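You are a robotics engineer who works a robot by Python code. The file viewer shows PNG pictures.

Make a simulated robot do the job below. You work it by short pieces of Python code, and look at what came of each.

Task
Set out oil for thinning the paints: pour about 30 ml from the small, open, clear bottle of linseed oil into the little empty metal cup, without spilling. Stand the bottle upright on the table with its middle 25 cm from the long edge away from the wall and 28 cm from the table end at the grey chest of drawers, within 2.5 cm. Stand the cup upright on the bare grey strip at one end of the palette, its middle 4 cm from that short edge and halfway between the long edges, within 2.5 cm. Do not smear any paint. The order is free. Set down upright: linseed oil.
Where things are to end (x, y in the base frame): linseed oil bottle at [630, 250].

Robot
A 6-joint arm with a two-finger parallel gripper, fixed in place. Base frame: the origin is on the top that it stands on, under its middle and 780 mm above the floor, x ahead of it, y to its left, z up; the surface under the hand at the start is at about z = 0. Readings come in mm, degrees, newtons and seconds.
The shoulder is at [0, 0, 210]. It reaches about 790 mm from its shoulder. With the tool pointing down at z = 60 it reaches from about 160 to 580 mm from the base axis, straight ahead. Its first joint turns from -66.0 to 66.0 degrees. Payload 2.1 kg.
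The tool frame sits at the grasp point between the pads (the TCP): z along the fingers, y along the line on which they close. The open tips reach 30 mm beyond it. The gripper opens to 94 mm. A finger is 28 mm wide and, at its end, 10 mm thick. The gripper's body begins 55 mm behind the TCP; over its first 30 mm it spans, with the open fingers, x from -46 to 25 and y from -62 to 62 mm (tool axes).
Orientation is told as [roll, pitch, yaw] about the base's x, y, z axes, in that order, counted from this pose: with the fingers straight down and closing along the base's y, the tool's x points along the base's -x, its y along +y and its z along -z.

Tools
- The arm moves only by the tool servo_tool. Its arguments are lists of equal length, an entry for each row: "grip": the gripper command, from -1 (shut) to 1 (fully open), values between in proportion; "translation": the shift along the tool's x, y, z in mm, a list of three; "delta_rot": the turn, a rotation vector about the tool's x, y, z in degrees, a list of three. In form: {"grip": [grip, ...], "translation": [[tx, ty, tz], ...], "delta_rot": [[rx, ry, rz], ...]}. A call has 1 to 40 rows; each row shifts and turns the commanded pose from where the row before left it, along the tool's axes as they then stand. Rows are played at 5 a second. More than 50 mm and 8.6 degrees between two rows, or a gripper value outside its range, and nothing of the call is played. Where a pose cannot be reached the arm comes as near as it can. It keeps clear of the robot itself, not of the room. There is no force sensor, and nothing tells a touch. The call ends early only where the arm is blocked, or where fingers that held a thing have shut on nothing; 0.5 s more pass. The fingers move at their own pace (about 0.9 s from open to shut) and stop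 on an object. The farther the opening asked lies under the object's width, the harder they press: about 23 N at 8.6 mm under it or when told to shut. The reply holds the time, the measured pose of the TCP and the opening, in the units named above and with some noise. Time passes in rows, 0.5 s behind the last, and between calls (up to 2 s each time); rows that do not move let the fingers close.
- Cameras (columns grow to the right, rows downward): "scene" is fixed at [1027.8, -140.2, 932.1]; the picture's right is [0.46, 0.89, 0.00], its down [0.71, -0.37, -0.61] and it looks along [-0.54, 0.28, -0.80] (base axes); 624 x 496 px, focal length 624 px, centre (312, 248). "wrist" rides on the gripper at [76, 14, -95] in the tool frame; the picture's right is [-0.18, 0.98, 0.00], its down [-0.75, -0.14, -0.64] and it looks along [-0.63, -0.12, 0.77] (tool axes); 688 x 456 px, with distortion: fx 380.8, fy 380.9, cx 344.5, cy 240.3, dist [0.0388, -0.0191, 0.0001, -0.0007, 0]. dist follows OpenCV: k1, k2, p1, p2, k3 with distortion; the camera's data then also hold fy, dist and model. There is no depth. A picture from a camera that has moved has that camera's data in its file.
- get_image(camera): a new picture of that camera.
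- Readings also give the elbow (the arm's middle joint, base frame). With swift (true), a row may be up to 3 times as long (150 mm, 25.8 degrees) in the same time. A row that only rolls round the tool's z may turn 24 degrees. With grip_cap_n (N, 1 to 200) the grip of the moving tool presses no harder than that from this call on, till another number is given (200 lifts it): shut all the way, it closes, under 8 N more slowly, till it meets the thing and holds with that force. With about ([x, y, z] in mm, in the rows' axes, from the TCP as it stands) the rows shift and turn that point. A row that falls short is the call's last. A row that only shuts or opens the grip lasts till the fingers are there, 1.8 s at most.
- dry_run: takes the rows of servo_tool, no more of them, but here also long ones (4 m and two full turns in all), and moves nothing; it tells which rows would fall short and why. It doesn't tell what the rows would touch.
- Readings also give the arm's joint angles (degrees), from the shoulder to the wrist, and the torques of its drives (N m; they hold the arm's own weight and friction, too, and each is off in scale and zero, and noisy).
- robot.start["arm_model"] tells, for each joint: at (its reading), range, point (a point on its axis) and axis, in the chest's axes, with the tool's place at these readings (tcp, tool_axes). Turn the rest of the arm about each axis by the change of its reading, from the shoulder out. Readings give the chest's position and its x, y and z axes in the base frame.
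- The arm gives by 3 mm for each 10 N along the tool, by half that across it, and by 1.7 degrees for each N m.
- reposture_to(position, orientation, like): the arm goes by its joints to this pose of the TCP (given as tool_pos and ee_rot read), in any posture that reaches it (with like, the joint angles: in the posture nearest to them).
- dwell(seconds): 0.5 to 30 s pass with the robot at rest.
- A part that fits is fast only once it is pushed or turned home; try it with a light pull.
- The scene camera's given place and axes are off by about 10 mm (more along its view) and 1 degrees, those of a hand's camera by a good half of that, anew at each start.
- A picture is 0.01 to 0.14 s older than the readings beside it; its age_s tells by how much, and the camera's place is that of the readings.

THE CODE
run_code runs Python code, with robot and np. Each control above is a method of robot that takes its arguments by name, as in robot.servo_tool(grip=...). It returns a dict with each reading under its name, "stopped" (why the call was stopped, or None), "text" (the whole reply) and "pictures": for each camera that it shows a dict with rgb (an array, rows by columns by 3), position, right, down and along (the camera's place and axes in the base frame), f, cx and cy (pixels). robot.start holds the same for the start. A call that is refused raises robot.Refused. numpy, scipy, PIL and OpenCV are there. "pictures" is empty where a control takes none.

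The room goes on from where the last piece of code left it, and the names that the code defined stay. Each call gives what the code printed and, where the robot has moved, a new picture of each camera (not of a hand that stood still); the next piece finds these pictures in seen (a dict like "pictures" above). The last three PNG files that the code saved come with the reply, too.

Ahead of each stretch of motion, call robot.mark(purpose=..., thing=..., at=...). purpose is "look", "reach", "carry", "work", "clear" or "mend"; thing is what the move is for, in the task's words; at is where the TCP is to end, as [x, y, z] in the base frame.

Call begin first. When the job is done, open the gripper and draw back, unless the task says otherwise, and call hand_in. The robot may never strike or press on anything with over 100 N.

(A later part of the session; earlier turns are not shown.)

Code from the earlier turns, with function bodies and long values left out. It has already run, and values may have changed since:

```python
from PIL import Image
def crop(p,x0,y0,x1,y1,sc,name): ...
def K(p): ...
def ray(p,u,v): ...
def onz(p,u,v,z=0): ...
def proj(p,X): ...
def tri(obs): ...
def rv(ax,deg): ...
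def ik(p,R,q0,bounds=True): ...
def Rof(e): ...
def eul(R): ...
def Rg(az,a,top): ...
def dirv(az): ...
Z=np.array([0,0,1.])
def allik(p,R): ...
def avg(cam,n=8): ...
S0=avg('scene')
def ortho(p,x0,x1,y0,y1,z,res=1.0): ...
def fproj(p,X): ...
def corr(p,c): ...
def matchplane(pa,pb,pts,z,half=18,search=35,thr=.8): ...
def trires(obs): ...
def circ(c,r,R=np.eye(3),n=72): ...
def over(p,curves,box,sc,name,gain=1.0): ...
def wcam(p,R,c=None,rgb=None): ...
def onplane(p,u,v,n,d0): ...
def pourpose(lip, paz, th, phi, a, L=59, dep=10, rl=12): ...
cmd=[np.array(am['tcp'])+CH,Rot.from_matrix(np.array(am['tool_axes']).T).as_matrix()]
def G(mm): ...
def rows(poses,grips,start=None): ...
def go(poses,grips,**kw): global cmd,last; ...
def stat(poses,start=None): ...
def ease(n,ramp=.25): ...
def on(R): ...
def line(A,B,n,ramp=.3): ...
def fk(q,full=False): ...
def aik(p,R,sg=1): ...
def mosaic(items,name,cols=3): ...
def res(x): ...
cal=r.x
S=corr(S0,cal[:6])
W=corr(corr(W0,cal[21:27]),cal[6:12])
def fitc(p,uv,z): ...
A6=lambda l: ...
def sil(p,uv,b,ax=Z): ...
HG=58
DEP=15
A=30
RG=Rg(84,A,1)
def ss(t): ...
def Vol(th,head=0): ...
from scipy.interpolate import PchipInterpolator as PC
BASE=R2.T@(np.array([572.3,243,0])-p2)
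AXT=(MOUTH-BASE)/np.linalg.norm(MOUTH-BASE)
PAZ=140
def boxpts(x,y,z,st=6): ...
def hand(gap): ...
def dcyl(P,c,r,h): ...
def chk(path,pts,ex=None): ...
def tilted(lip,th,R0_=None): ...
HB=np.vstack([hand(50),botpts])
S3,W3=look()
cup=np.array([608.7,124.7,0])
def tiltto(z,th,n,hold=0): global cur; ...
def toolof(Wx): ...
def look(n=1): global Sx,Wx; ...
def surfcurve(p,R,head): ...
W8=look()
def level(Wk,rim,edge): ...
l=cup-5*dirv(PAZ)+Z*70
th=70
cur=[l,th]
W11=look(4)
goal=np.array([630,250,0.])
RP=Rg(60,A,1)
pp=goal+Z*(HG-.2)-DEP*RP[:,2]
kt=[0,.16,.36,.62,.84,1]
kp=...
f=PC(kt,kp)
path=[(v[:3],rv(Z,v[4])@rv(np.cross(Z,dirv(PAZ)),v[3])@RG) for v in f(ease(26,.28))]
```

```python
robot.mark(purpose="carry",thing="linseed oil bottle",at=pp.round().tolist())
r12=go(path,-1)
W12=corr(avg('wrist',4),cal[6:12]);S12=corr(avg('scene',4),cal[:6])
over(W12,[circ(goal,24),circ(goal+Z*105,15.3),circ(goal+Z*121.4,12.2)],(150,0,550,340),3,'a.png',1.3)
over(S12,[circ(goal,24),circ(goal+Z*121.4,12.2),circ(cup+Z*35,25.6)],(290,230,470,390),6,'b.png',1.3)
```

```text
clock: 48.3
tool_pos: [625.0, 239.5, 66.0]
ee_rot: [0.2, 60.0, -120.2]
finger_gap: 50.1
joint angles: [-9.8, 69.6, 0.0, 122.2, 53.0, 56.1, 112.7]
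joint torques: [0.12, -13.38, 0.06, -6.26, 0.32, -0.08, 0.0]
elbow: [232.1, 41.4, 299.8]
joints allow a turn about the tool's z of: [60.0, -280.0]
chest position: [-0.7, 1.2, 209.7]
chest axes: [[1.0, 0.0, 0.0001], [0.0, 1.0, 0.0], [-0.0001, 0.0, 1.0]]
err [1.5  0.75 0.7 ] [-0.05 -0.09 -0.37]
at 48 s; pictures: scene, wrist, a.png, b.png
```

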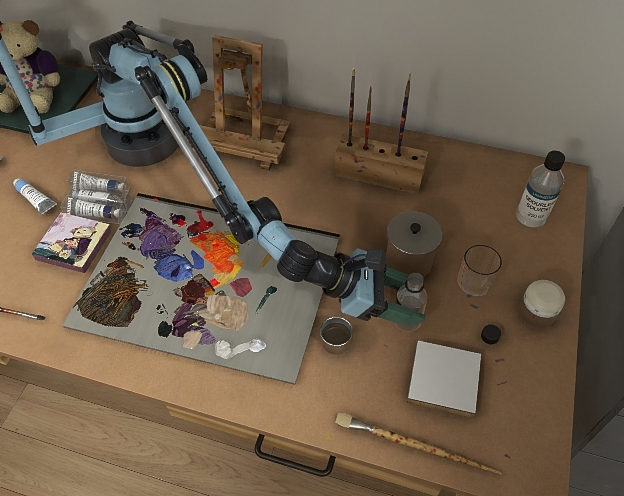

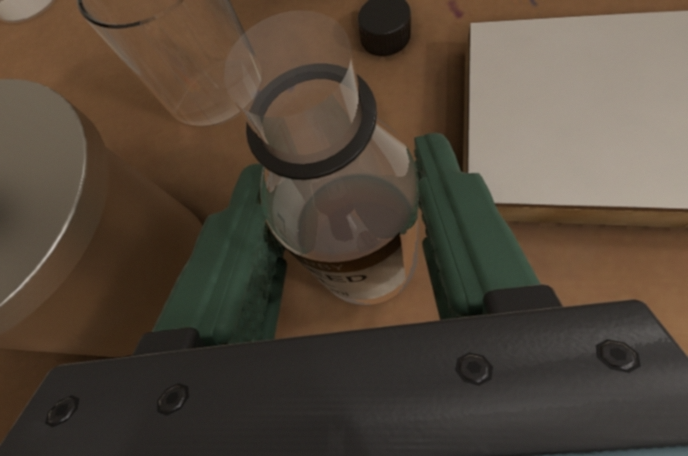

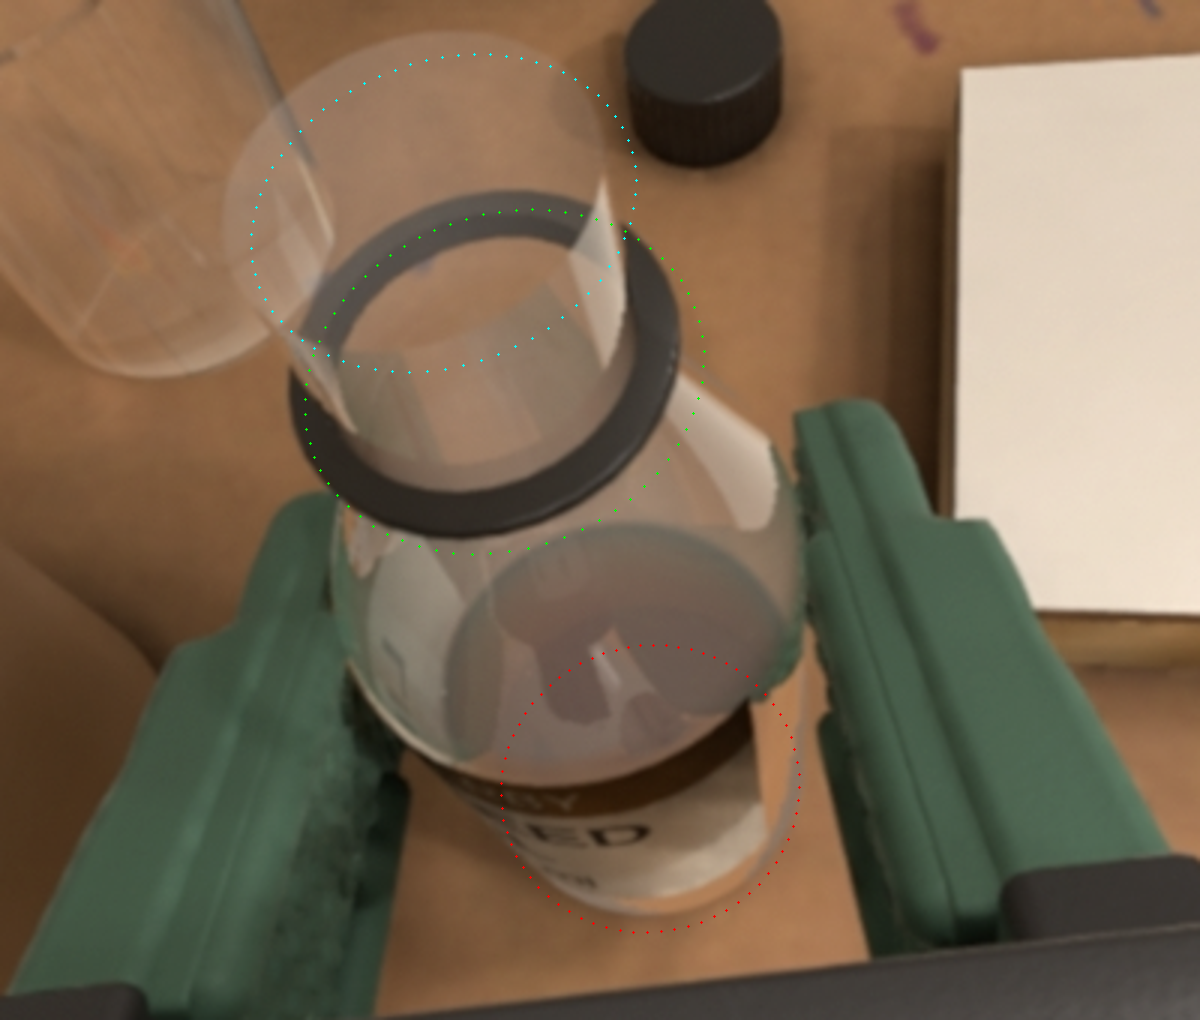

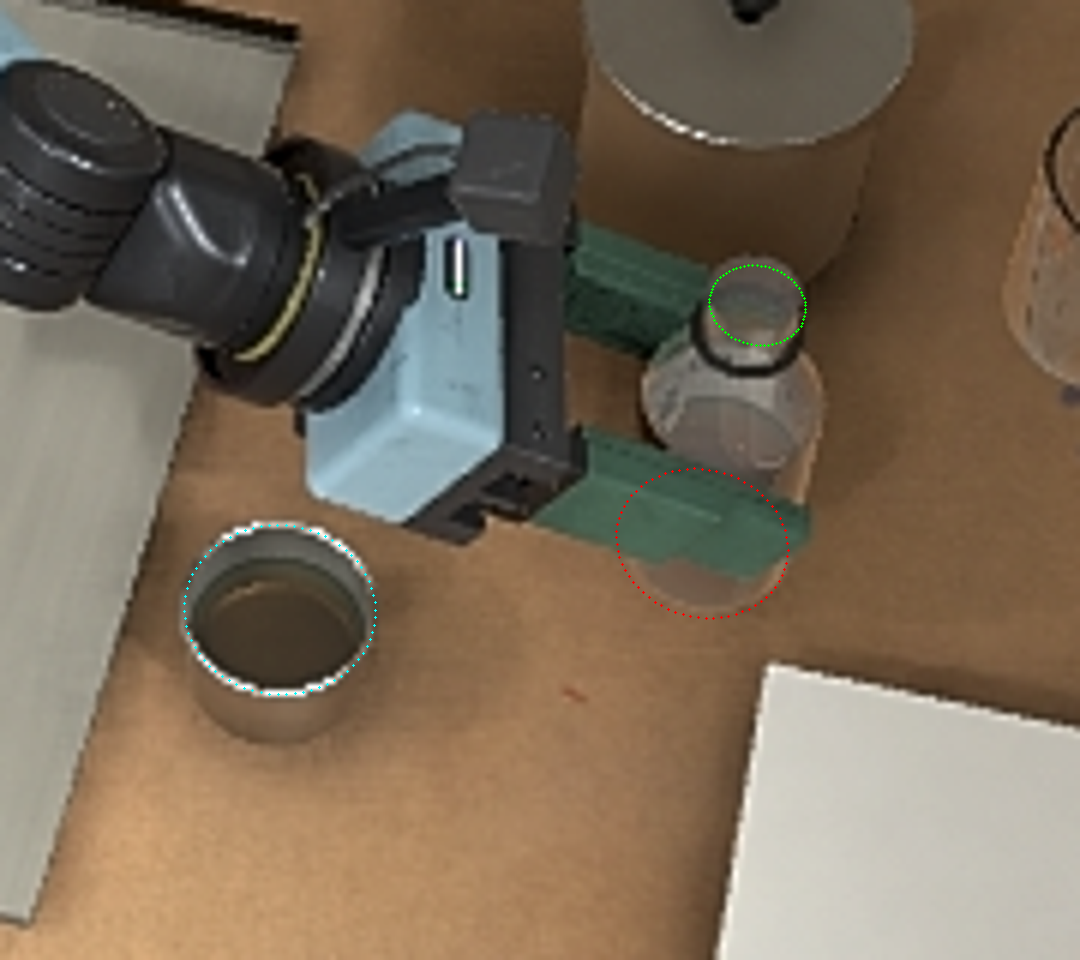

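```python
p,R=toolof(W12)
e=np.array([(446,700),(470,610),(530,548),(620,521),(700,535),(765,580)])/3+[150,0]
for z in (38,41,44): print(z,fitc(W12,e,z),p+R@(BASE+AXT*z))
RC=Rg(60,60,1);pc=cup+Z*35-11*RC[:,2];prec=pc-42*RC[:,2]
kt=[0,.35,.7,1]
kp=np.array([[*cmd[0],30],[*(cmd[0]-55*RP[:,2]),30],[596,142,100,50],[*prec,60]])
f=PC(kt,kp);path=[(v[:3],Rg(60,v[3],1)) for v in f(ease(16,.3))]
# keep the first stretch straight along the fingers
for i,t in enumerate(ease(16,.3)):
    if t<.35: path[i]=(cmd[0]-55*t/.35*RP[:,2],RP)
H=hand(74);chk(path+[(pc,RC)],H,lambda P:'bottle %.0f'%dcyl(P,goal,25,122));stat(path)
print(robot.dry_run(**rows(path+[(pc,RC)],G(74)))['text'])
PAL=np.array([onz(S,*u,6) for u in [(340,234.2),(295,382.5),(64,326),(138,194)]]);print(PAL)
print([onz(W,*u,6) for u in [(470.5,117),(341,267),(72,145)]])
mid=(PAL[0]+PAL[1])/2;inw=(PAL[2]+PAL[3])/2-mid;inw/=np.linalg.norm(inw);cg=mid+40*inw;print(cg,inw)
```

```text
38 (array([631.78, 252.09,  23.15]), np.float64(0.12)) [630.42 251.41  38.17]
41 (array([631.36, 250.85,  22.65]), np.float64(0.12)) [630.38 251.44  41.17]
44 (array([630.94, 249.61,  22.14]), np.float64(0.12)) [630.33 251.47  44.17]
[623. 238.  66.] tilt 0.8 z 39 cup 24 pot 24 [-10.  70. 122.  53.  57. 112.] bottle 12
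[621. 234.  68.] tilt 0.8 z 41 cup 24 pot 25 [ -9.  69. 123.  53.  57. 112.] bottle 12
[618. 229.  72.] tilt 0.8 z 45 cup 25 pot 27 [ -9.  67. 123.  53.  57. 112.] bottle 12
[613. 221.  77.] tilt 0.8 z 50 cup 30 pot 30 [ -8.  65. 124.  54.  58. 111.] bottle 12
[608. 211.  84.] tilt 0.8 z 56 cup 36 pot 34 [ -7.  63. 125.  54.  59. 111.] bottle 14
[602. 201.  91.] tilt 0.8 z 63 cup 43 pot 38 [ -6.  60. 126.  55.  59. 110.] bottle 19
[599. 189.  95.] tilt 1.5 z 67 cup 49 pot 47 [ -5.  58. 125.  54.  61. 110.] bottle 24
[597. 174.  97.] tilt 6.4 z 68 cup 43 pot 60 [ -4.  57. 122.  48.  63. 112.] bottle 31
[597. 159.  99.] tilt 13.1 z 68 cup 35 pot 74 [ -4.  56. 118.  42.  66. 115.] bottle 42
[596. 145. 100.] tilt 19.0 z 68 cup 33 pot 88 [ -4.  55. 115.  36.  69. 117.] bottle 54
[596. 132.  99.] tilt 22.8 z 66 cup 31 pot 101 [ -3.  56. 113.  33.  71. 117.] bottle 65
[596. 121.  94.] tilt 25.8 z 62 cup 27 pot 112 [ -3.  57. 112.  30.  72. 118.] bottle 76
[596. 112.  89.] tilt 27.9 z 56 cup 23 pot 121 [ -2.  57. 111.  28.  73. 118.] bottle 84
[595. 106.  85.] tilt 29.1 z 52 cup 21 pot 127 [ -2.  58. 111.  27.  74. 118.] bottle 89
[595. 103.  82.] tilt 29.8 z 49 cup 21 pot 130 [ -2.  58. 111.  26.  75. 118.] bottle 93
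[595. 102.  81.] tilt 30.0 z 48 cup 22 pot 132 [ -2.  59. 111.  26.  75. 118.] bottle 94
[606. 120.  45.] tilt 30.0 z 12 cup 11 pot 117 [ -4.  66. 113.  26.  74. 120.] bottle 73
16 max 15.072880015044056 6.757668837896471
every row is in reach
[[ 420.36  238.27    6.  ]
 [ 643.47   30.92    6.  ]
 [ 370.92 -264.31    6.  ]
 [ 147.76  -60.37    6.  ]]
[array([419.88, 237.83,   6.  ]), array([638.32,  33.94,   6.  ]), array([ 365.16, -262.72,    6.  ])]
[504.86 105.13   6.  ] [-0.68 -0.74 -0.  ]
at 48 s; pictures: scene, wrist
```

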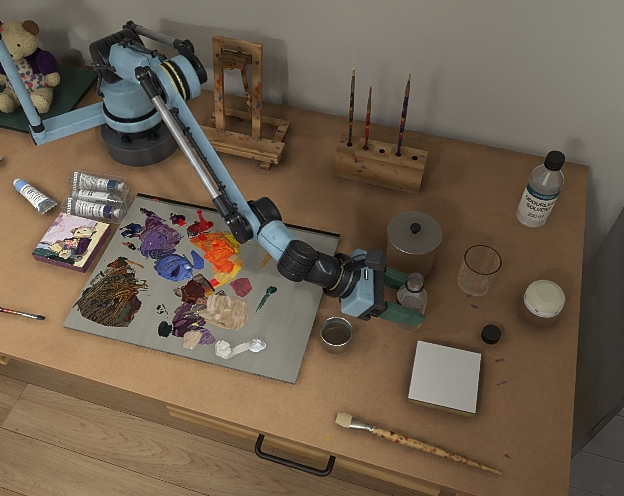

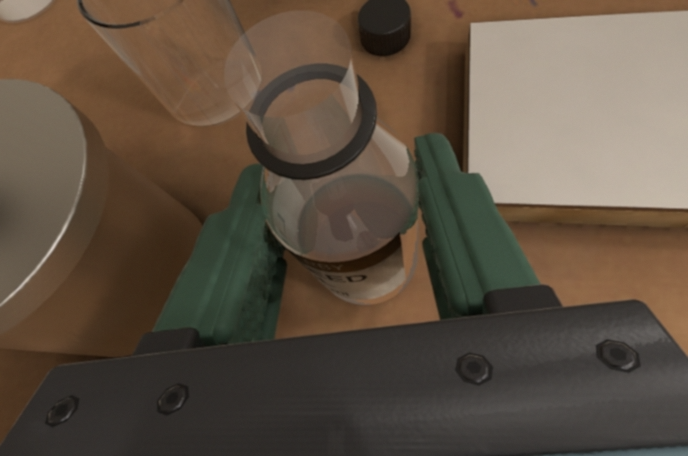

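```python
robot.mark(purpose="clear",thing="linseed oil bottle",at=cmd[0].round().tolist())
go([tuple(cmd)],G(74))
robot.mark(purpose="reach",thing="metal cup",at=pc.round().tolist())
r13=go(path,G(74))
W13=corr(avg('wrist',4),cal[6:12]);S13=corr(avg('scene',4),cal[:6])
over(W13,[circ(cup+Z*35,25.6),circ(cup+Z*19,24.4),circ(cup,24.5),circ(cg,25)],(0,0,688,456),2,'a.png',1.2)
over(S13,[circ(goal,24),circ(goal+Z*121.4,12.2),circ(cup+Z*35,25.6)],(250,230,470,390),5,'b.png',1.3)
```

```text
clock: 49.1
tool_pos: [624.5, 239.5, 64.4]
ee_rot: [0.2, 60.0, -120.2]
finger_gap: 74.0
joint angles: [-9.8, 69.8, 0.0, 122.3, 53.0, 56.1, 112.7]
joint torques: [0.1, -14.97, 0.05, -6.78, 0.7, -0.35, -0.02]
elbow: [232.1, 40.3, 293.8]
joints allow a turn about the tool's z of: [60.0, -280.0]
chest position: [-0.7, 1.2, 209.7]
chest axes: [[1.0, 0.0, 0.0], [0.0, 1.0, 0.0], [0.0, 0.0, 1.0]]
err [ 1.    0.75 -0.9 ] [-0.05 -0.09 -0.37]
clock: 52.6
tool_pos: [596.2, 100.6, 80.4]
ee_rot: [0.2, 29.8, -119.7]
finger_gap: 74.0
joint angles: [-1.7, 58.6, 0.0, 111.0, 26.0, 74.8, 117.9]
joint torques: [-0.22, -13.87, 0.05, -7.24, 0.38, -0.19, 0.03]
elbow: [213.1, 5.7, 340.5]
joints allow a turn about the tool's z of: [50.0, -290.0]
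chest position: [-0.7, 1.2, 209.7]
chest axes: [[1.0, 0.0, 0.0], [0.0, 1.0, 0.0], [0.0, 0.0, 1.0]]
err [ 0.75 -1.15 -0.5 ] [-0.26 -0.05  0.2 ]
at 53 s; pictures: scene, wrist, a.png, b.png
```

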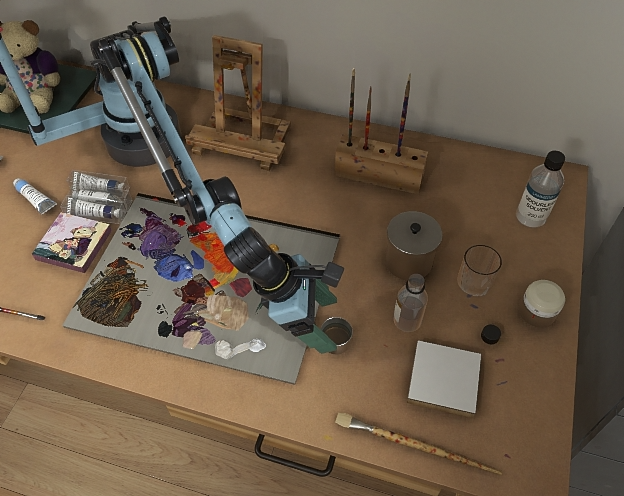

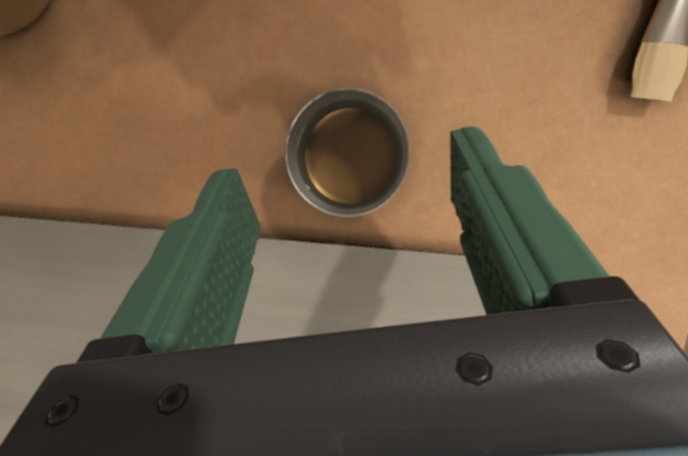

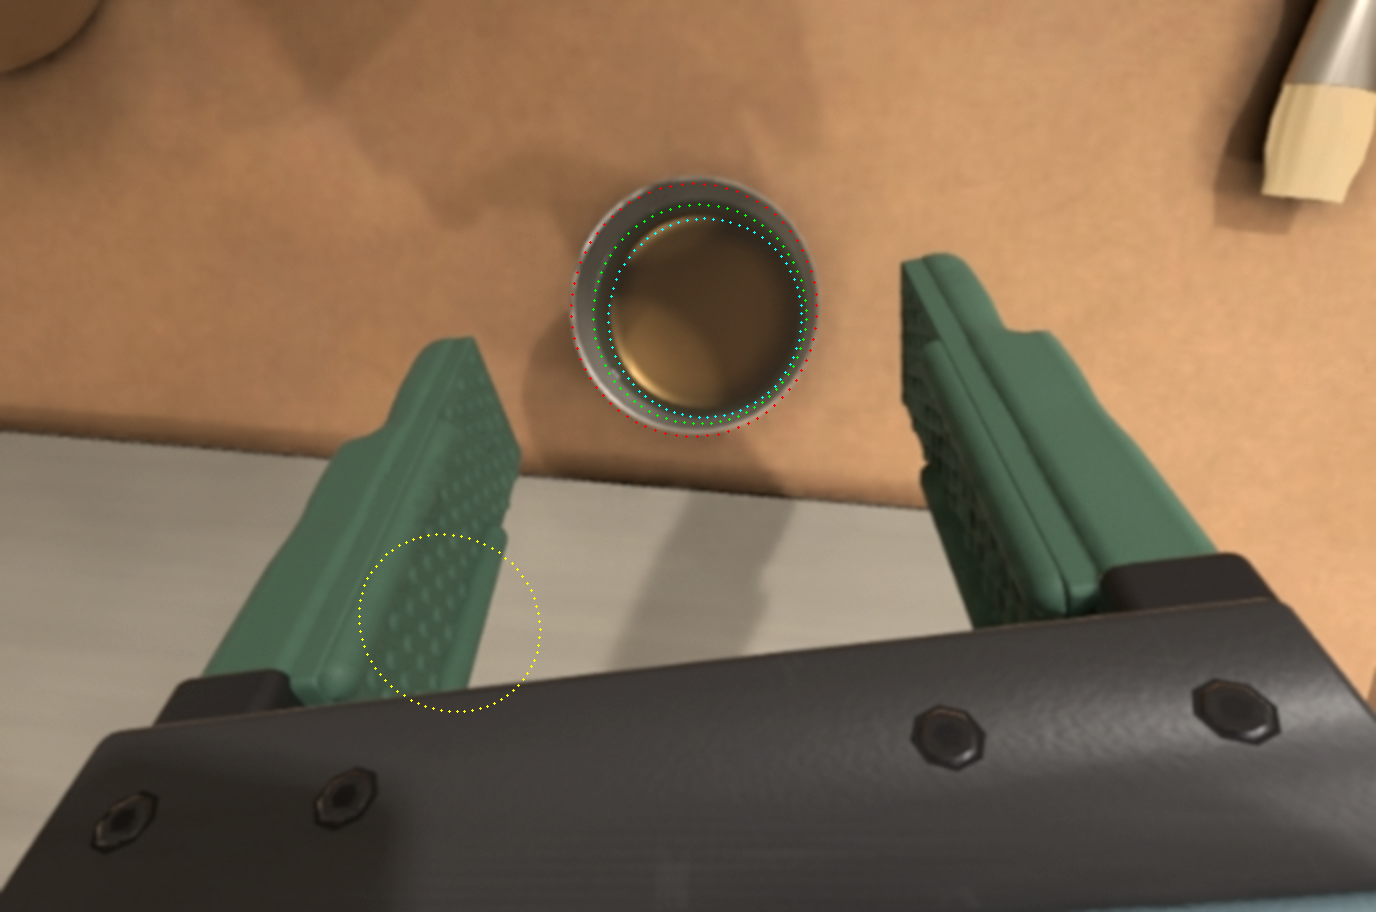

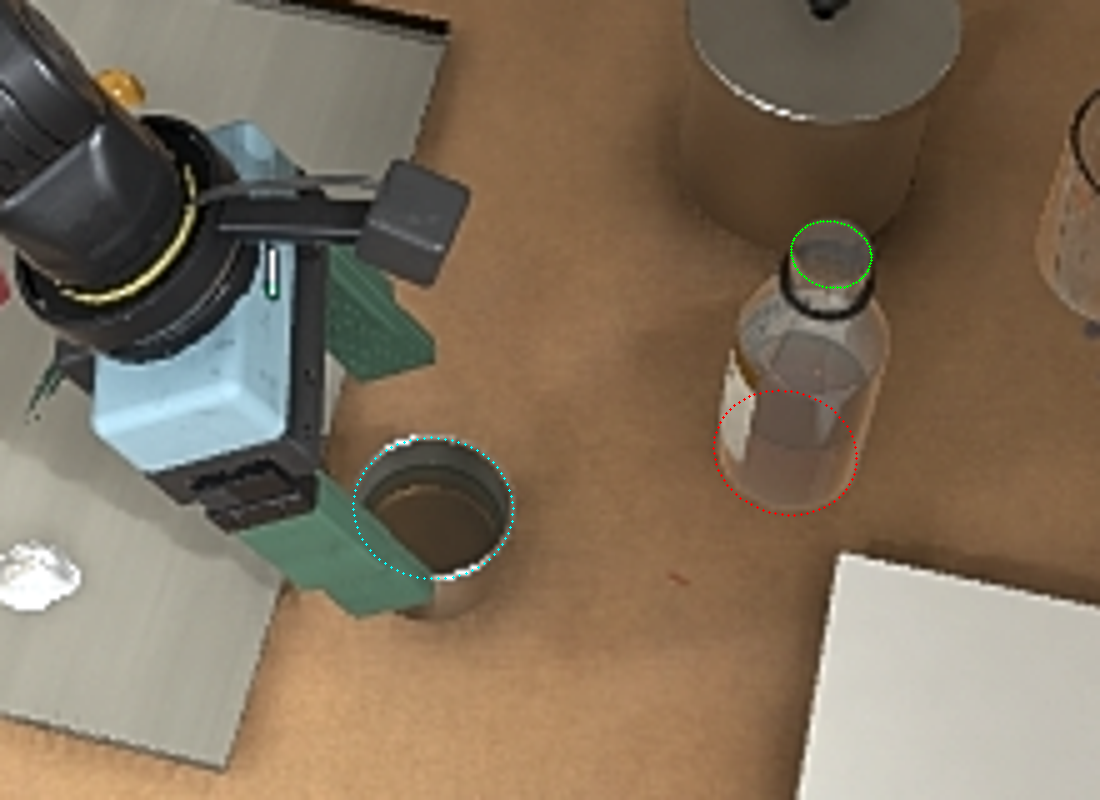

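```python
for h in (2,4,6,8,10):
    print(h,np.array([-(onz(W3,*np.array(u)/3,h)-mid)@inw for u in[(0,533),(530,832)]]),np.array([-(onz(W11,*np.array(u)/3,h)-mid)@inw for u in[(0,540),(425,778)]]),np.array([-(onz(W8,*np.array(u)/3,h)-mid)@inw for u in[(0,553),(420,778)]]),np.array([-(onz(W13,*np.array(u)/2,h)-mid)@inw for u in[(320,460),(520,476),(920,511)]]),np.array([-(onz(S13,*np.array(u)/5+[250,230],h)-mid)@inw for u in[(280,590),(227,765),(440,60)]]))
print(W3['position'],W8['position'],W13['position'])
cup=np.array([608.7,125.3,0]);pc=cup+Z*35-11*RC[:,2]
path=line(cmd,(pc,RC),7)
robot.mark(purpose="reach",thing="metal cup",at=pc.round().tolist())
r14=go(path+[path[-1]],[G(66)]*7+[-1],grip_cap_n=12)
W14=corr(avg('wrist',4),cal[6:12])
over(W14,[circ(cup+Z*35,25.6),circ(cup+Z*19,24.4)],(150,60,550,360),3,'a.png',1.2)
```

```text
2 [0.42 0.15] [-0.34 -0.5 ] [0.68 0.74] [1.66 1.45 0.32] [-0.3  -0.69  0.89]
4 [0.47 0.2 ] [-0.29 -0.44] [0.74 0.8 ] [2.03 1.82 0.7 ] [-0.01 -0.39  1.18]
6 [0.53 0.26] [-0.24 -0.39] [0.81 0.86] [2.41 2.2  1.09] [ 0.29 -0.1   1.47]
8 [0.58 0.32] [-0.18 -0.33] [0.87 0.93] [2.78 2.58 1.48] [0.58 0.19 1.76]
10 [0.64 0.38] [-0.13 -0.28] [0.93 0.99] [3.16 2.95 1.87] [0.87 0.49 2.05]
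[566.67 108.78 151.14] [551.54 122.28 112.28] [614.58 110.44 196.85]
clock: 55.7
tool_pos: [605.6, 121.0, 44.7]
ee_rot: [0.3, 29.8, -119.6]
finger_gap: 51.0
joint angles: [-3.7, 65.7, 0.0, 113.1, 25.5, 73.9, 119.7]
joint torques: [0.4, -14.24, 0.03, -6.96, 0.46, -0.23, -0.04]
elbow: [227.9, 15.0, 310.8]
joints allow a turn about the tool's z of: [50.0, -290.0]
chest position: [-0.7, 1.2, 209.7]
chest axes: [[1.0, 0.0, 0.0], [0.0, 1.0, 0.0], [0.0, 0.0, 1.0]]
err [-0.35  0.46  0.17] [-0.3  -0.13  0.25]
at 56 s; pictures: scene, wrist, a.png
```

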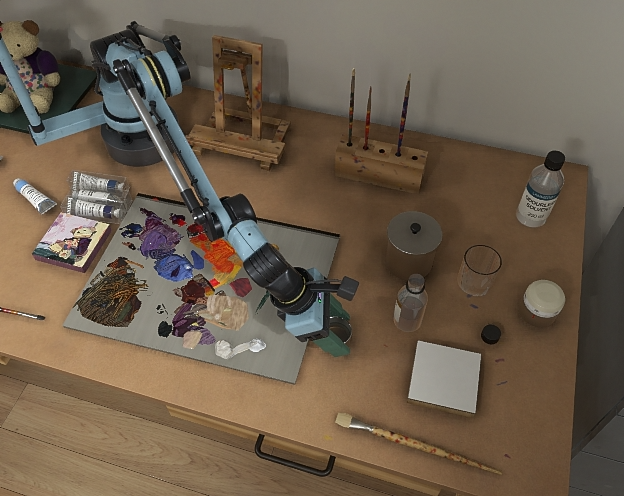

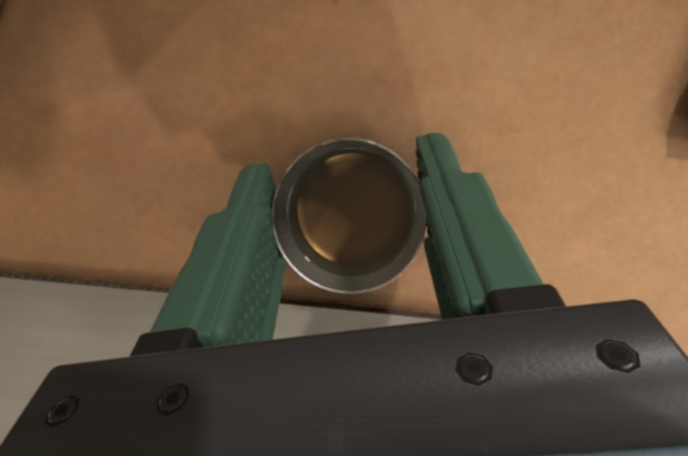

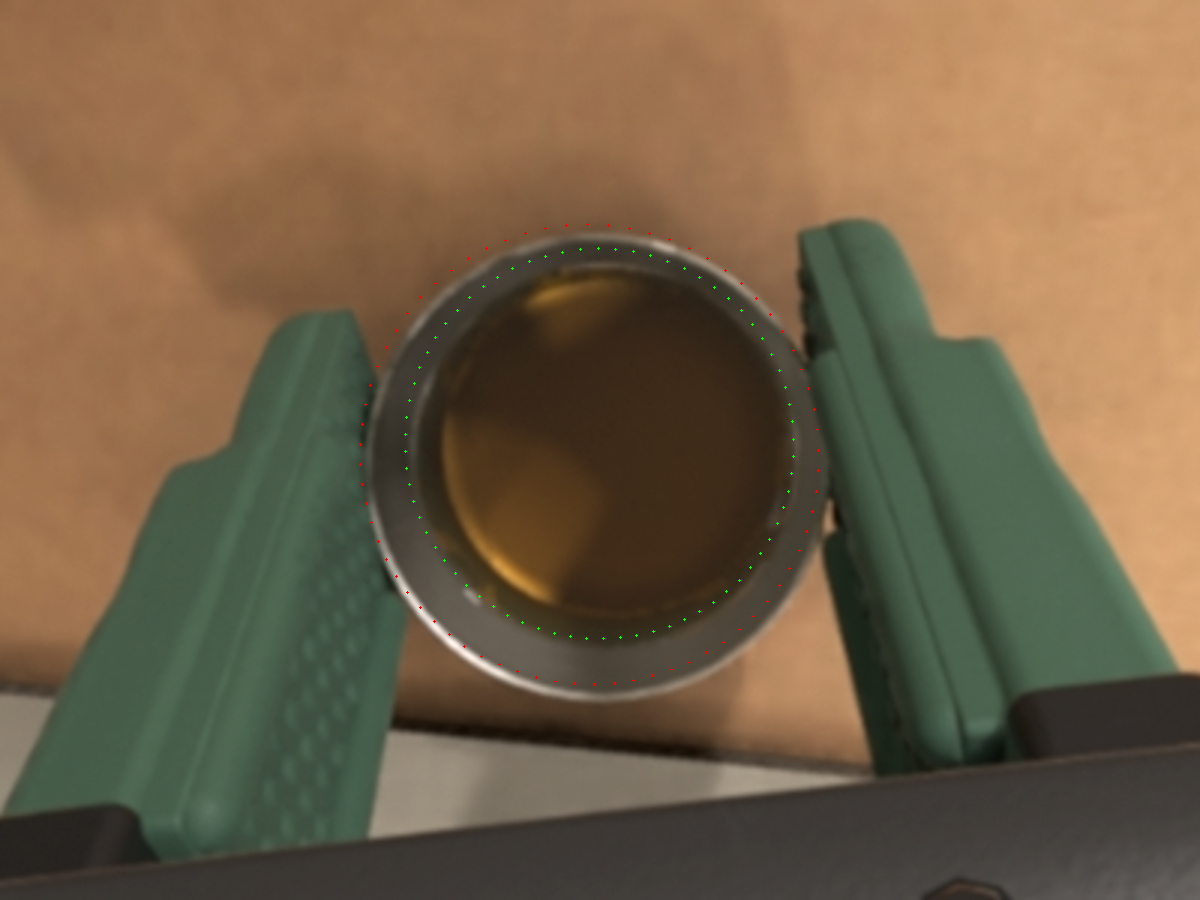

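```python
cgoal=np.array([504,105.8,4.5]);pd_=cgoal+Z*35-11*RC[:,2];d=pd_-pc
kt=[0,.2,.5,.8,1]
kp=np.array([pc,pc+d*.03+Z*22,pc+d*.5+Z*28,pd_-d*.03+Z*18,pd_])
f=PC(kt,kp);path=[(v,RC) for v in f(ease(22,.25))];stat(path);print(aik(pd_,RC))
robot.mark(purpose="carry",thing="metal cup",at=pd_.round().tolist())
r15=go(path,-1)
W15=corr(avg('wrist',4),cal[6:12]);S15=corr(avg('scene',4),cal[:6])
over(W15,[circ(cgoal+Z*35,25.6),np.array([PAL[0]+(PAL[1]-PAL[0])*t for t in np.linspace(0,1,40)])],(0,0,688,456),2,'a.png',1.2)
over(S15,[circ(cgoal+Z*35,25.6),circ(cgoal,24.3)],(200,220,380,390),5,'b.png',1.3)
```

```text
22 max 12.831890040836484 0.0
[ -2.05  43.43 133.72  26.08  74.61 118.46]
clock: 60.4
tool_pos: [502.4, 100.4, 50.3]
ee_rot: [-0.2, 30.0, -120.0]
finger_gap: 51.4
joint angles: [-2.0, 43.4, 0.0, 133.2, 26.3, 74.9, 118.3]
joint torques: [0.51, -9.93, 0.08, -4.42, -0.16, 0.03, -0.03]
elbow: [172.5, 6.9, 391.0]
joints allow a turn about the tool's z of: [50.0, -290.0]
chest position: [-0.7, 1.2, 209.7]
chest axes: [[1.0, 0.0, 0.0001], [0.0, 1.0, 0.0], [-0.0001, 0.0, 1.0]]
err [ 1.15 -0.64  1.27] [0.09 0.15 0.1 ]
at 61 s; pictures: scene, wrist, a.png, b.png
```

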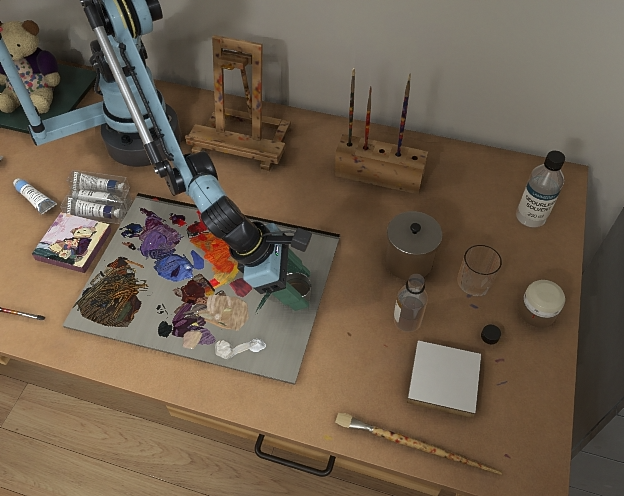

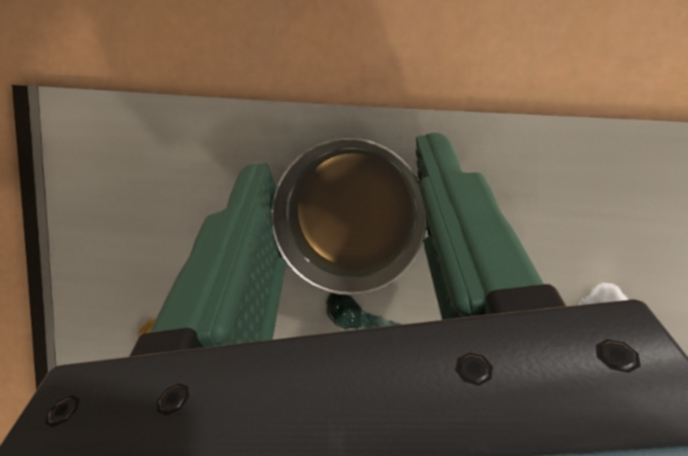

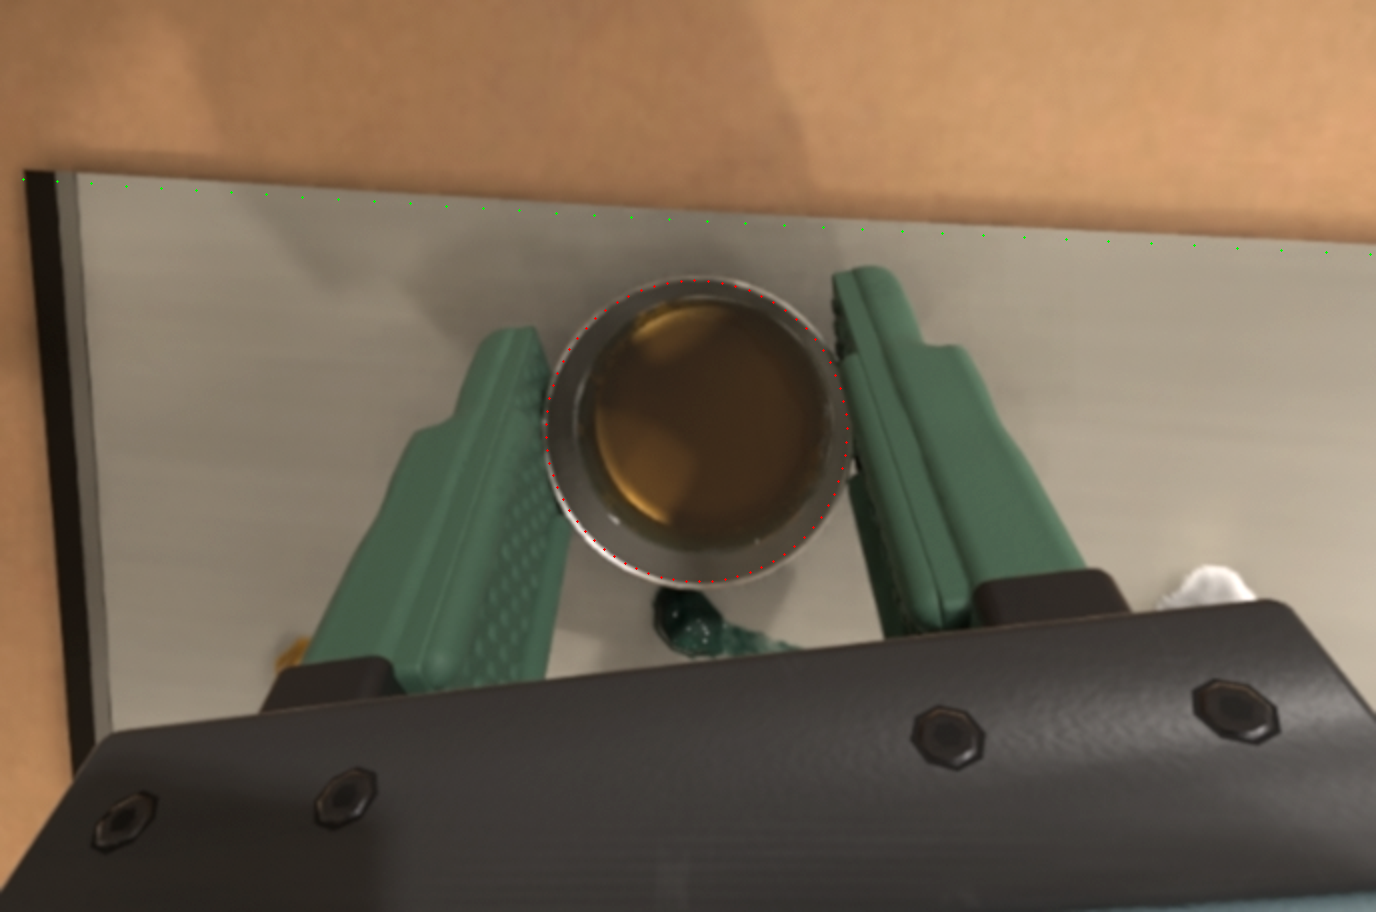

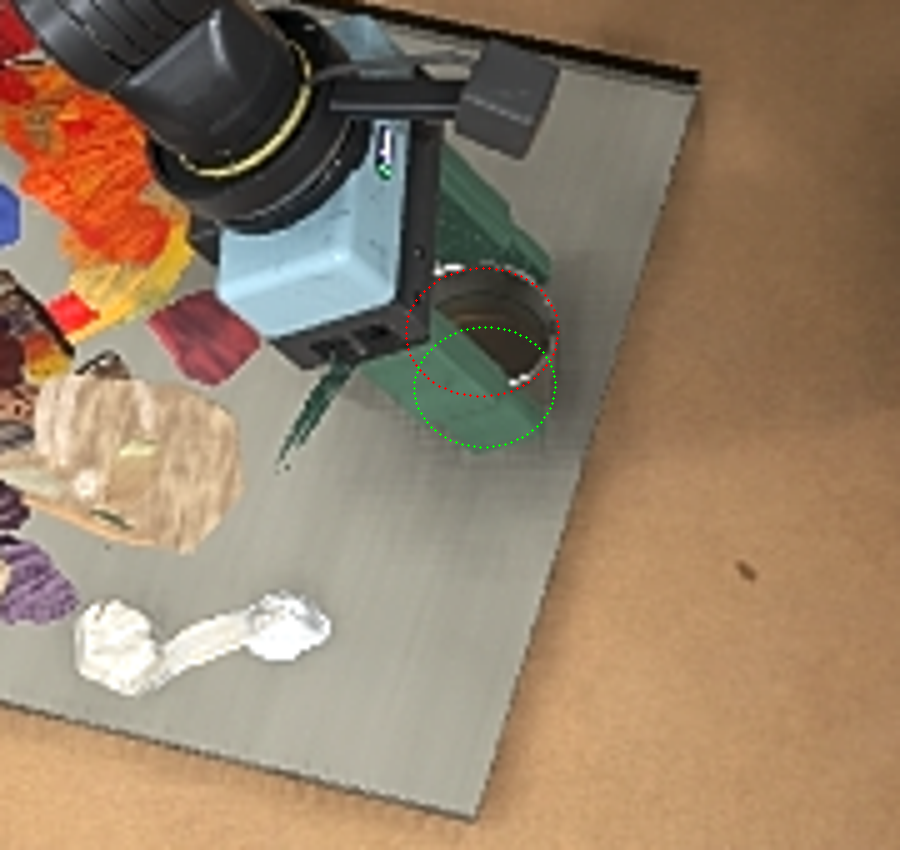

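```python
pe=pd_-70*RC[:,2]+Z*75+np.array([-15,0,0])
f=PC([0,.35,1],np.array([pd_,pd_-30*RC[:,2]+Z*22,pe]));path=[(pd_,RC)]+[(v,RC) for v in f(ease(11,.35))];stat(path)
robot.mark(purpose="clear",thing="metal cup",at=pe.round().tolist())
r16=go(path,[G(76)]*5+[1]*7)
W16=corr(avg('wrist',6),cal[6:12]);S16=corr(avg('scene',8),cal[:6])
over(W16,[circ(cgoal+Z*36.5,25.6)],(0,0,688,456),2,'a.png',1.2)
over(S16,[circ(cgoal+Z*36.5,25.6),circ(goal,24),circ(goal+Z*121.4,12.2)],(200,200,500,420),4,'b.png',1.3)
Image.fromarray(np.clip(np.abs(S16['rgbf']-S0['rgbf'])*4,0,255).astype(np.uint8)).resize((1248,992)).save('c.png')
X=onz(S,349.2,334.2);print('mark',X,fproj(W,X))
```

```text
12 max 19.959113181211176 0.0
clock: 63.6
tool_pos: [470.7, 70.3, 183.8]
ee_rot: [-0.2, 30.0, -120.0]
finger_gap: 94.4
joint angles: [2.0, 20.8, 0.0, 111.0, 27.1, 76.6, 114.7]
joint torques: [0.37, -9.83, 0.07, -7.04, 0.5, -0.17, -0.04]
elbow: [87.5, -4.2, 444.0]
joints allow a turn about the tool's z of: [50.0, -280.0]
chest position: [-0.7, 1.2, 209.7]
chest axes: [[1.0, 0.0, 0.0], [0.0, 1.0, 0.0], [0.0, 0.0, 1.0]]
err [ 1.95 -0.43 -0.85] [0.09 0.15 0.1 ]
mark [606.71 150.79   0.  ] [[409.96 240.11]]
at 64 s; pictures: scene, wrist, a.png, b.png, c.png
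```

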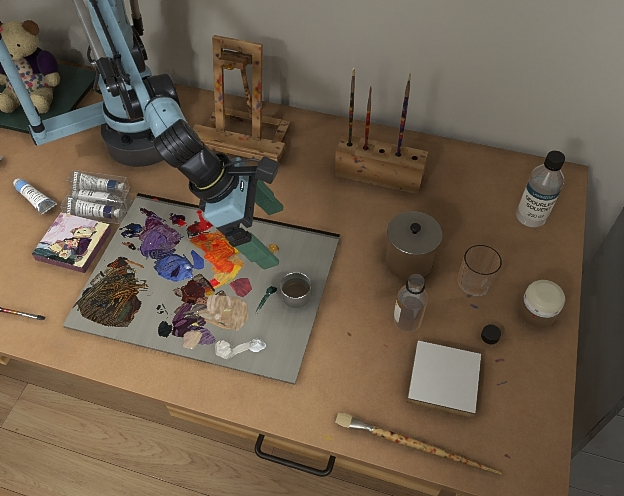

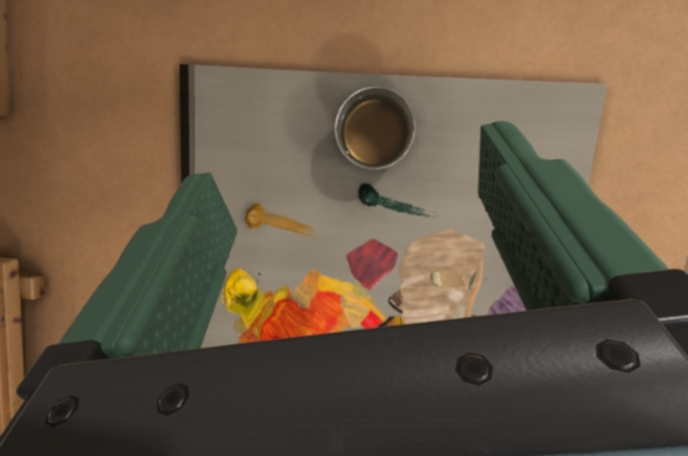

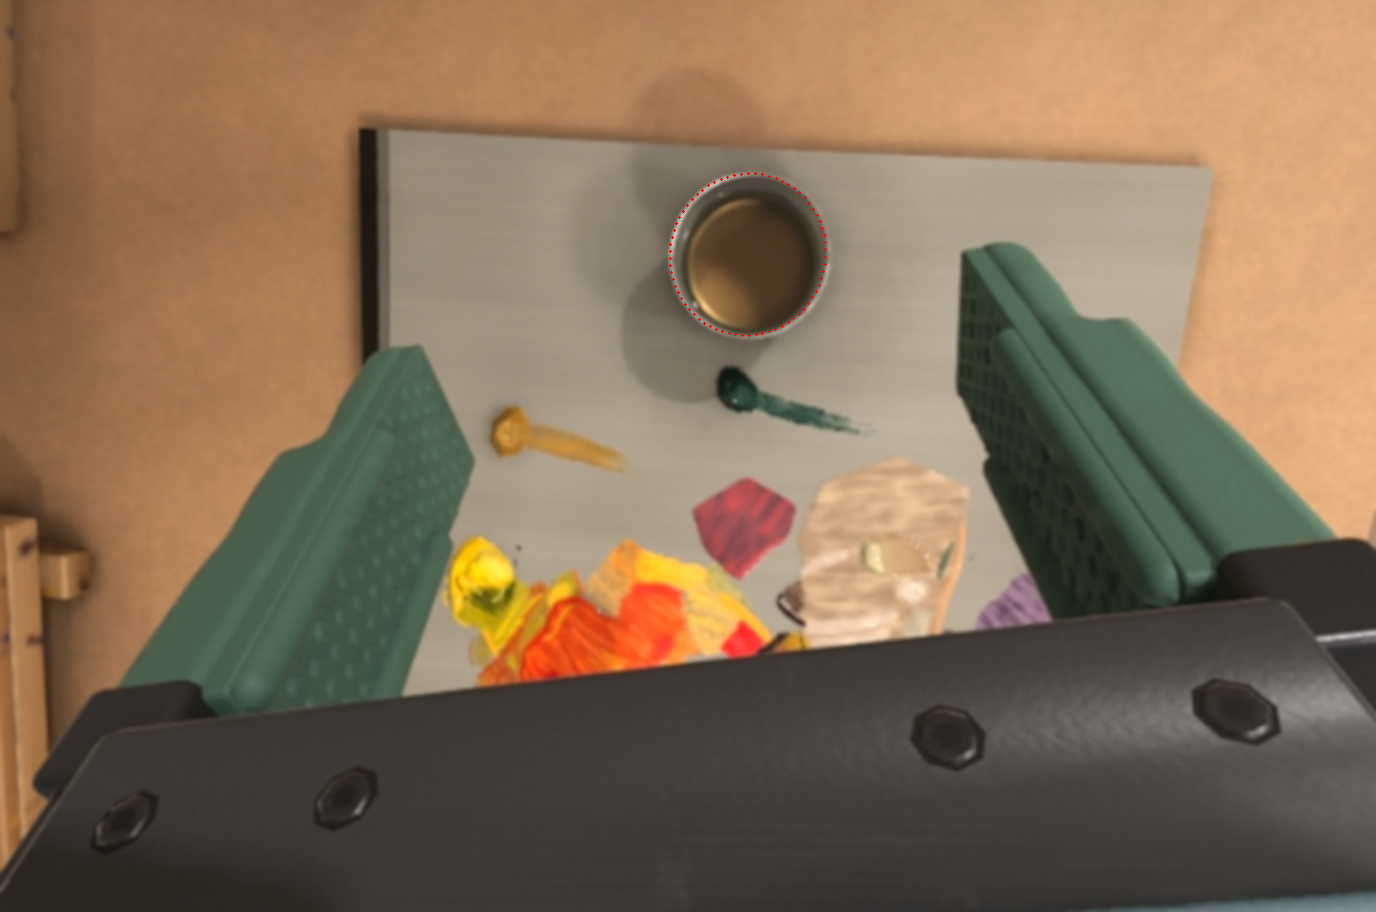

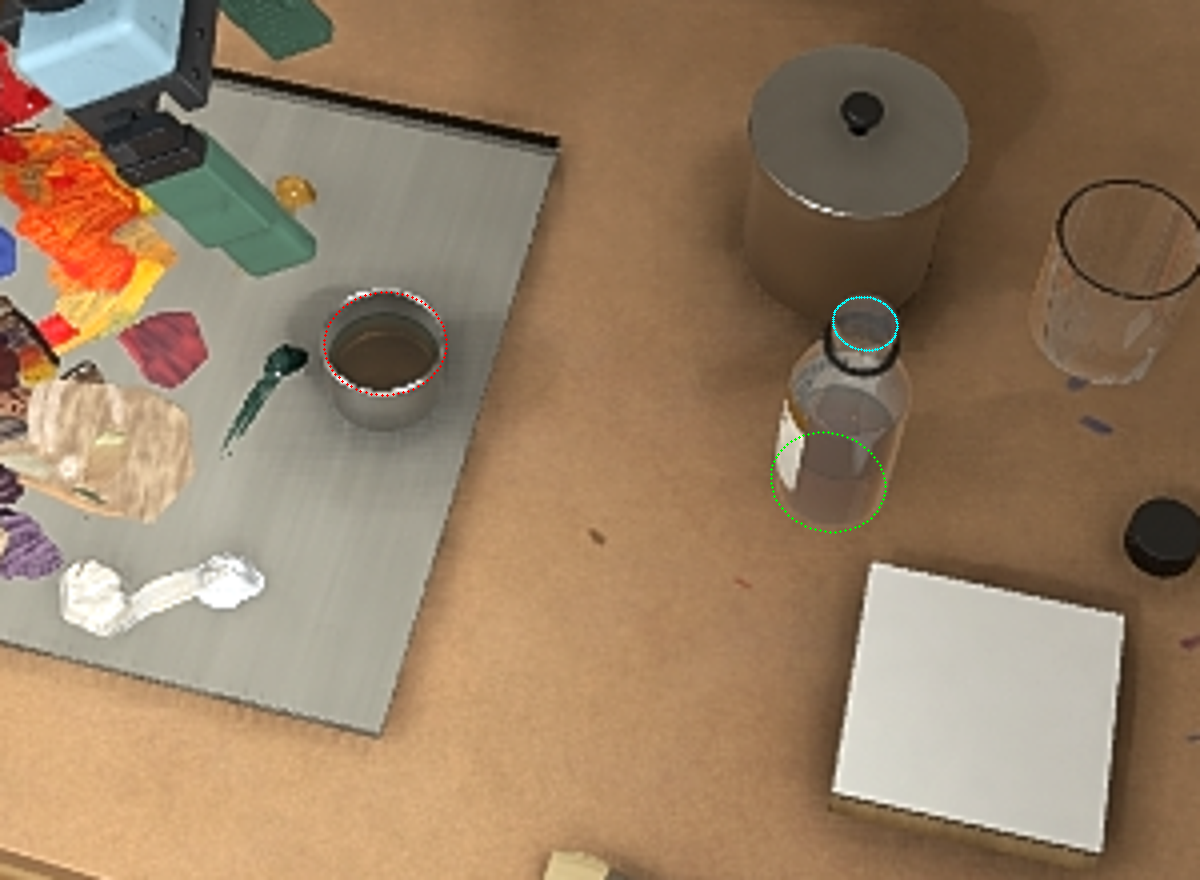

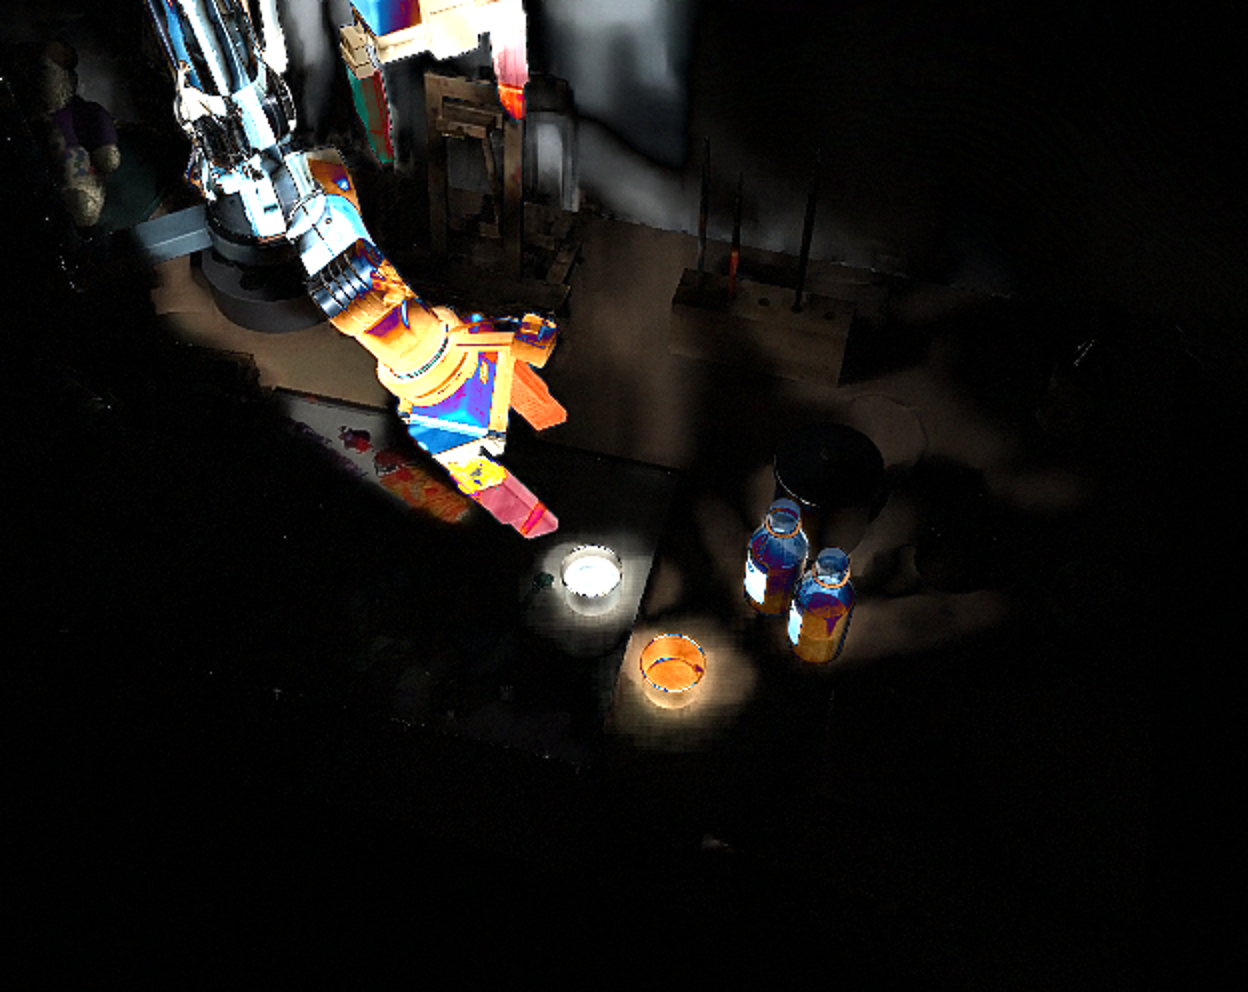

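```python
a=onz(W16,180,64.5,6);b=onz(W16,606.5,84,6);c=onz(W16,375,127.5,41);u=(b-a)/np.linalg.norm(b-a)
print('cup',c,'along',(c-a)@u,'of',np.linalg.norm(b-a),'from edge',abs(np.cross(u,c-a)[2]))
m=onz(S16,200+865/4,200+323/4,121.4);print('bottle',m,521.5-(m[0]-m[1])*.7071,899.2-(m[0]+m[1])*.7071)
```

```text
cup [504.94 105.5   41.  ] along 151.36220024897148 of 306.720536251579 from edge 41.0190504764166
bottle [629.8  250.11 121.4 ] 253.02456815354532 277.0155928768637
at 64 s; pictures: none, as the robot has not moved
```

Request:
hand_in()

```text
Handed in.
```

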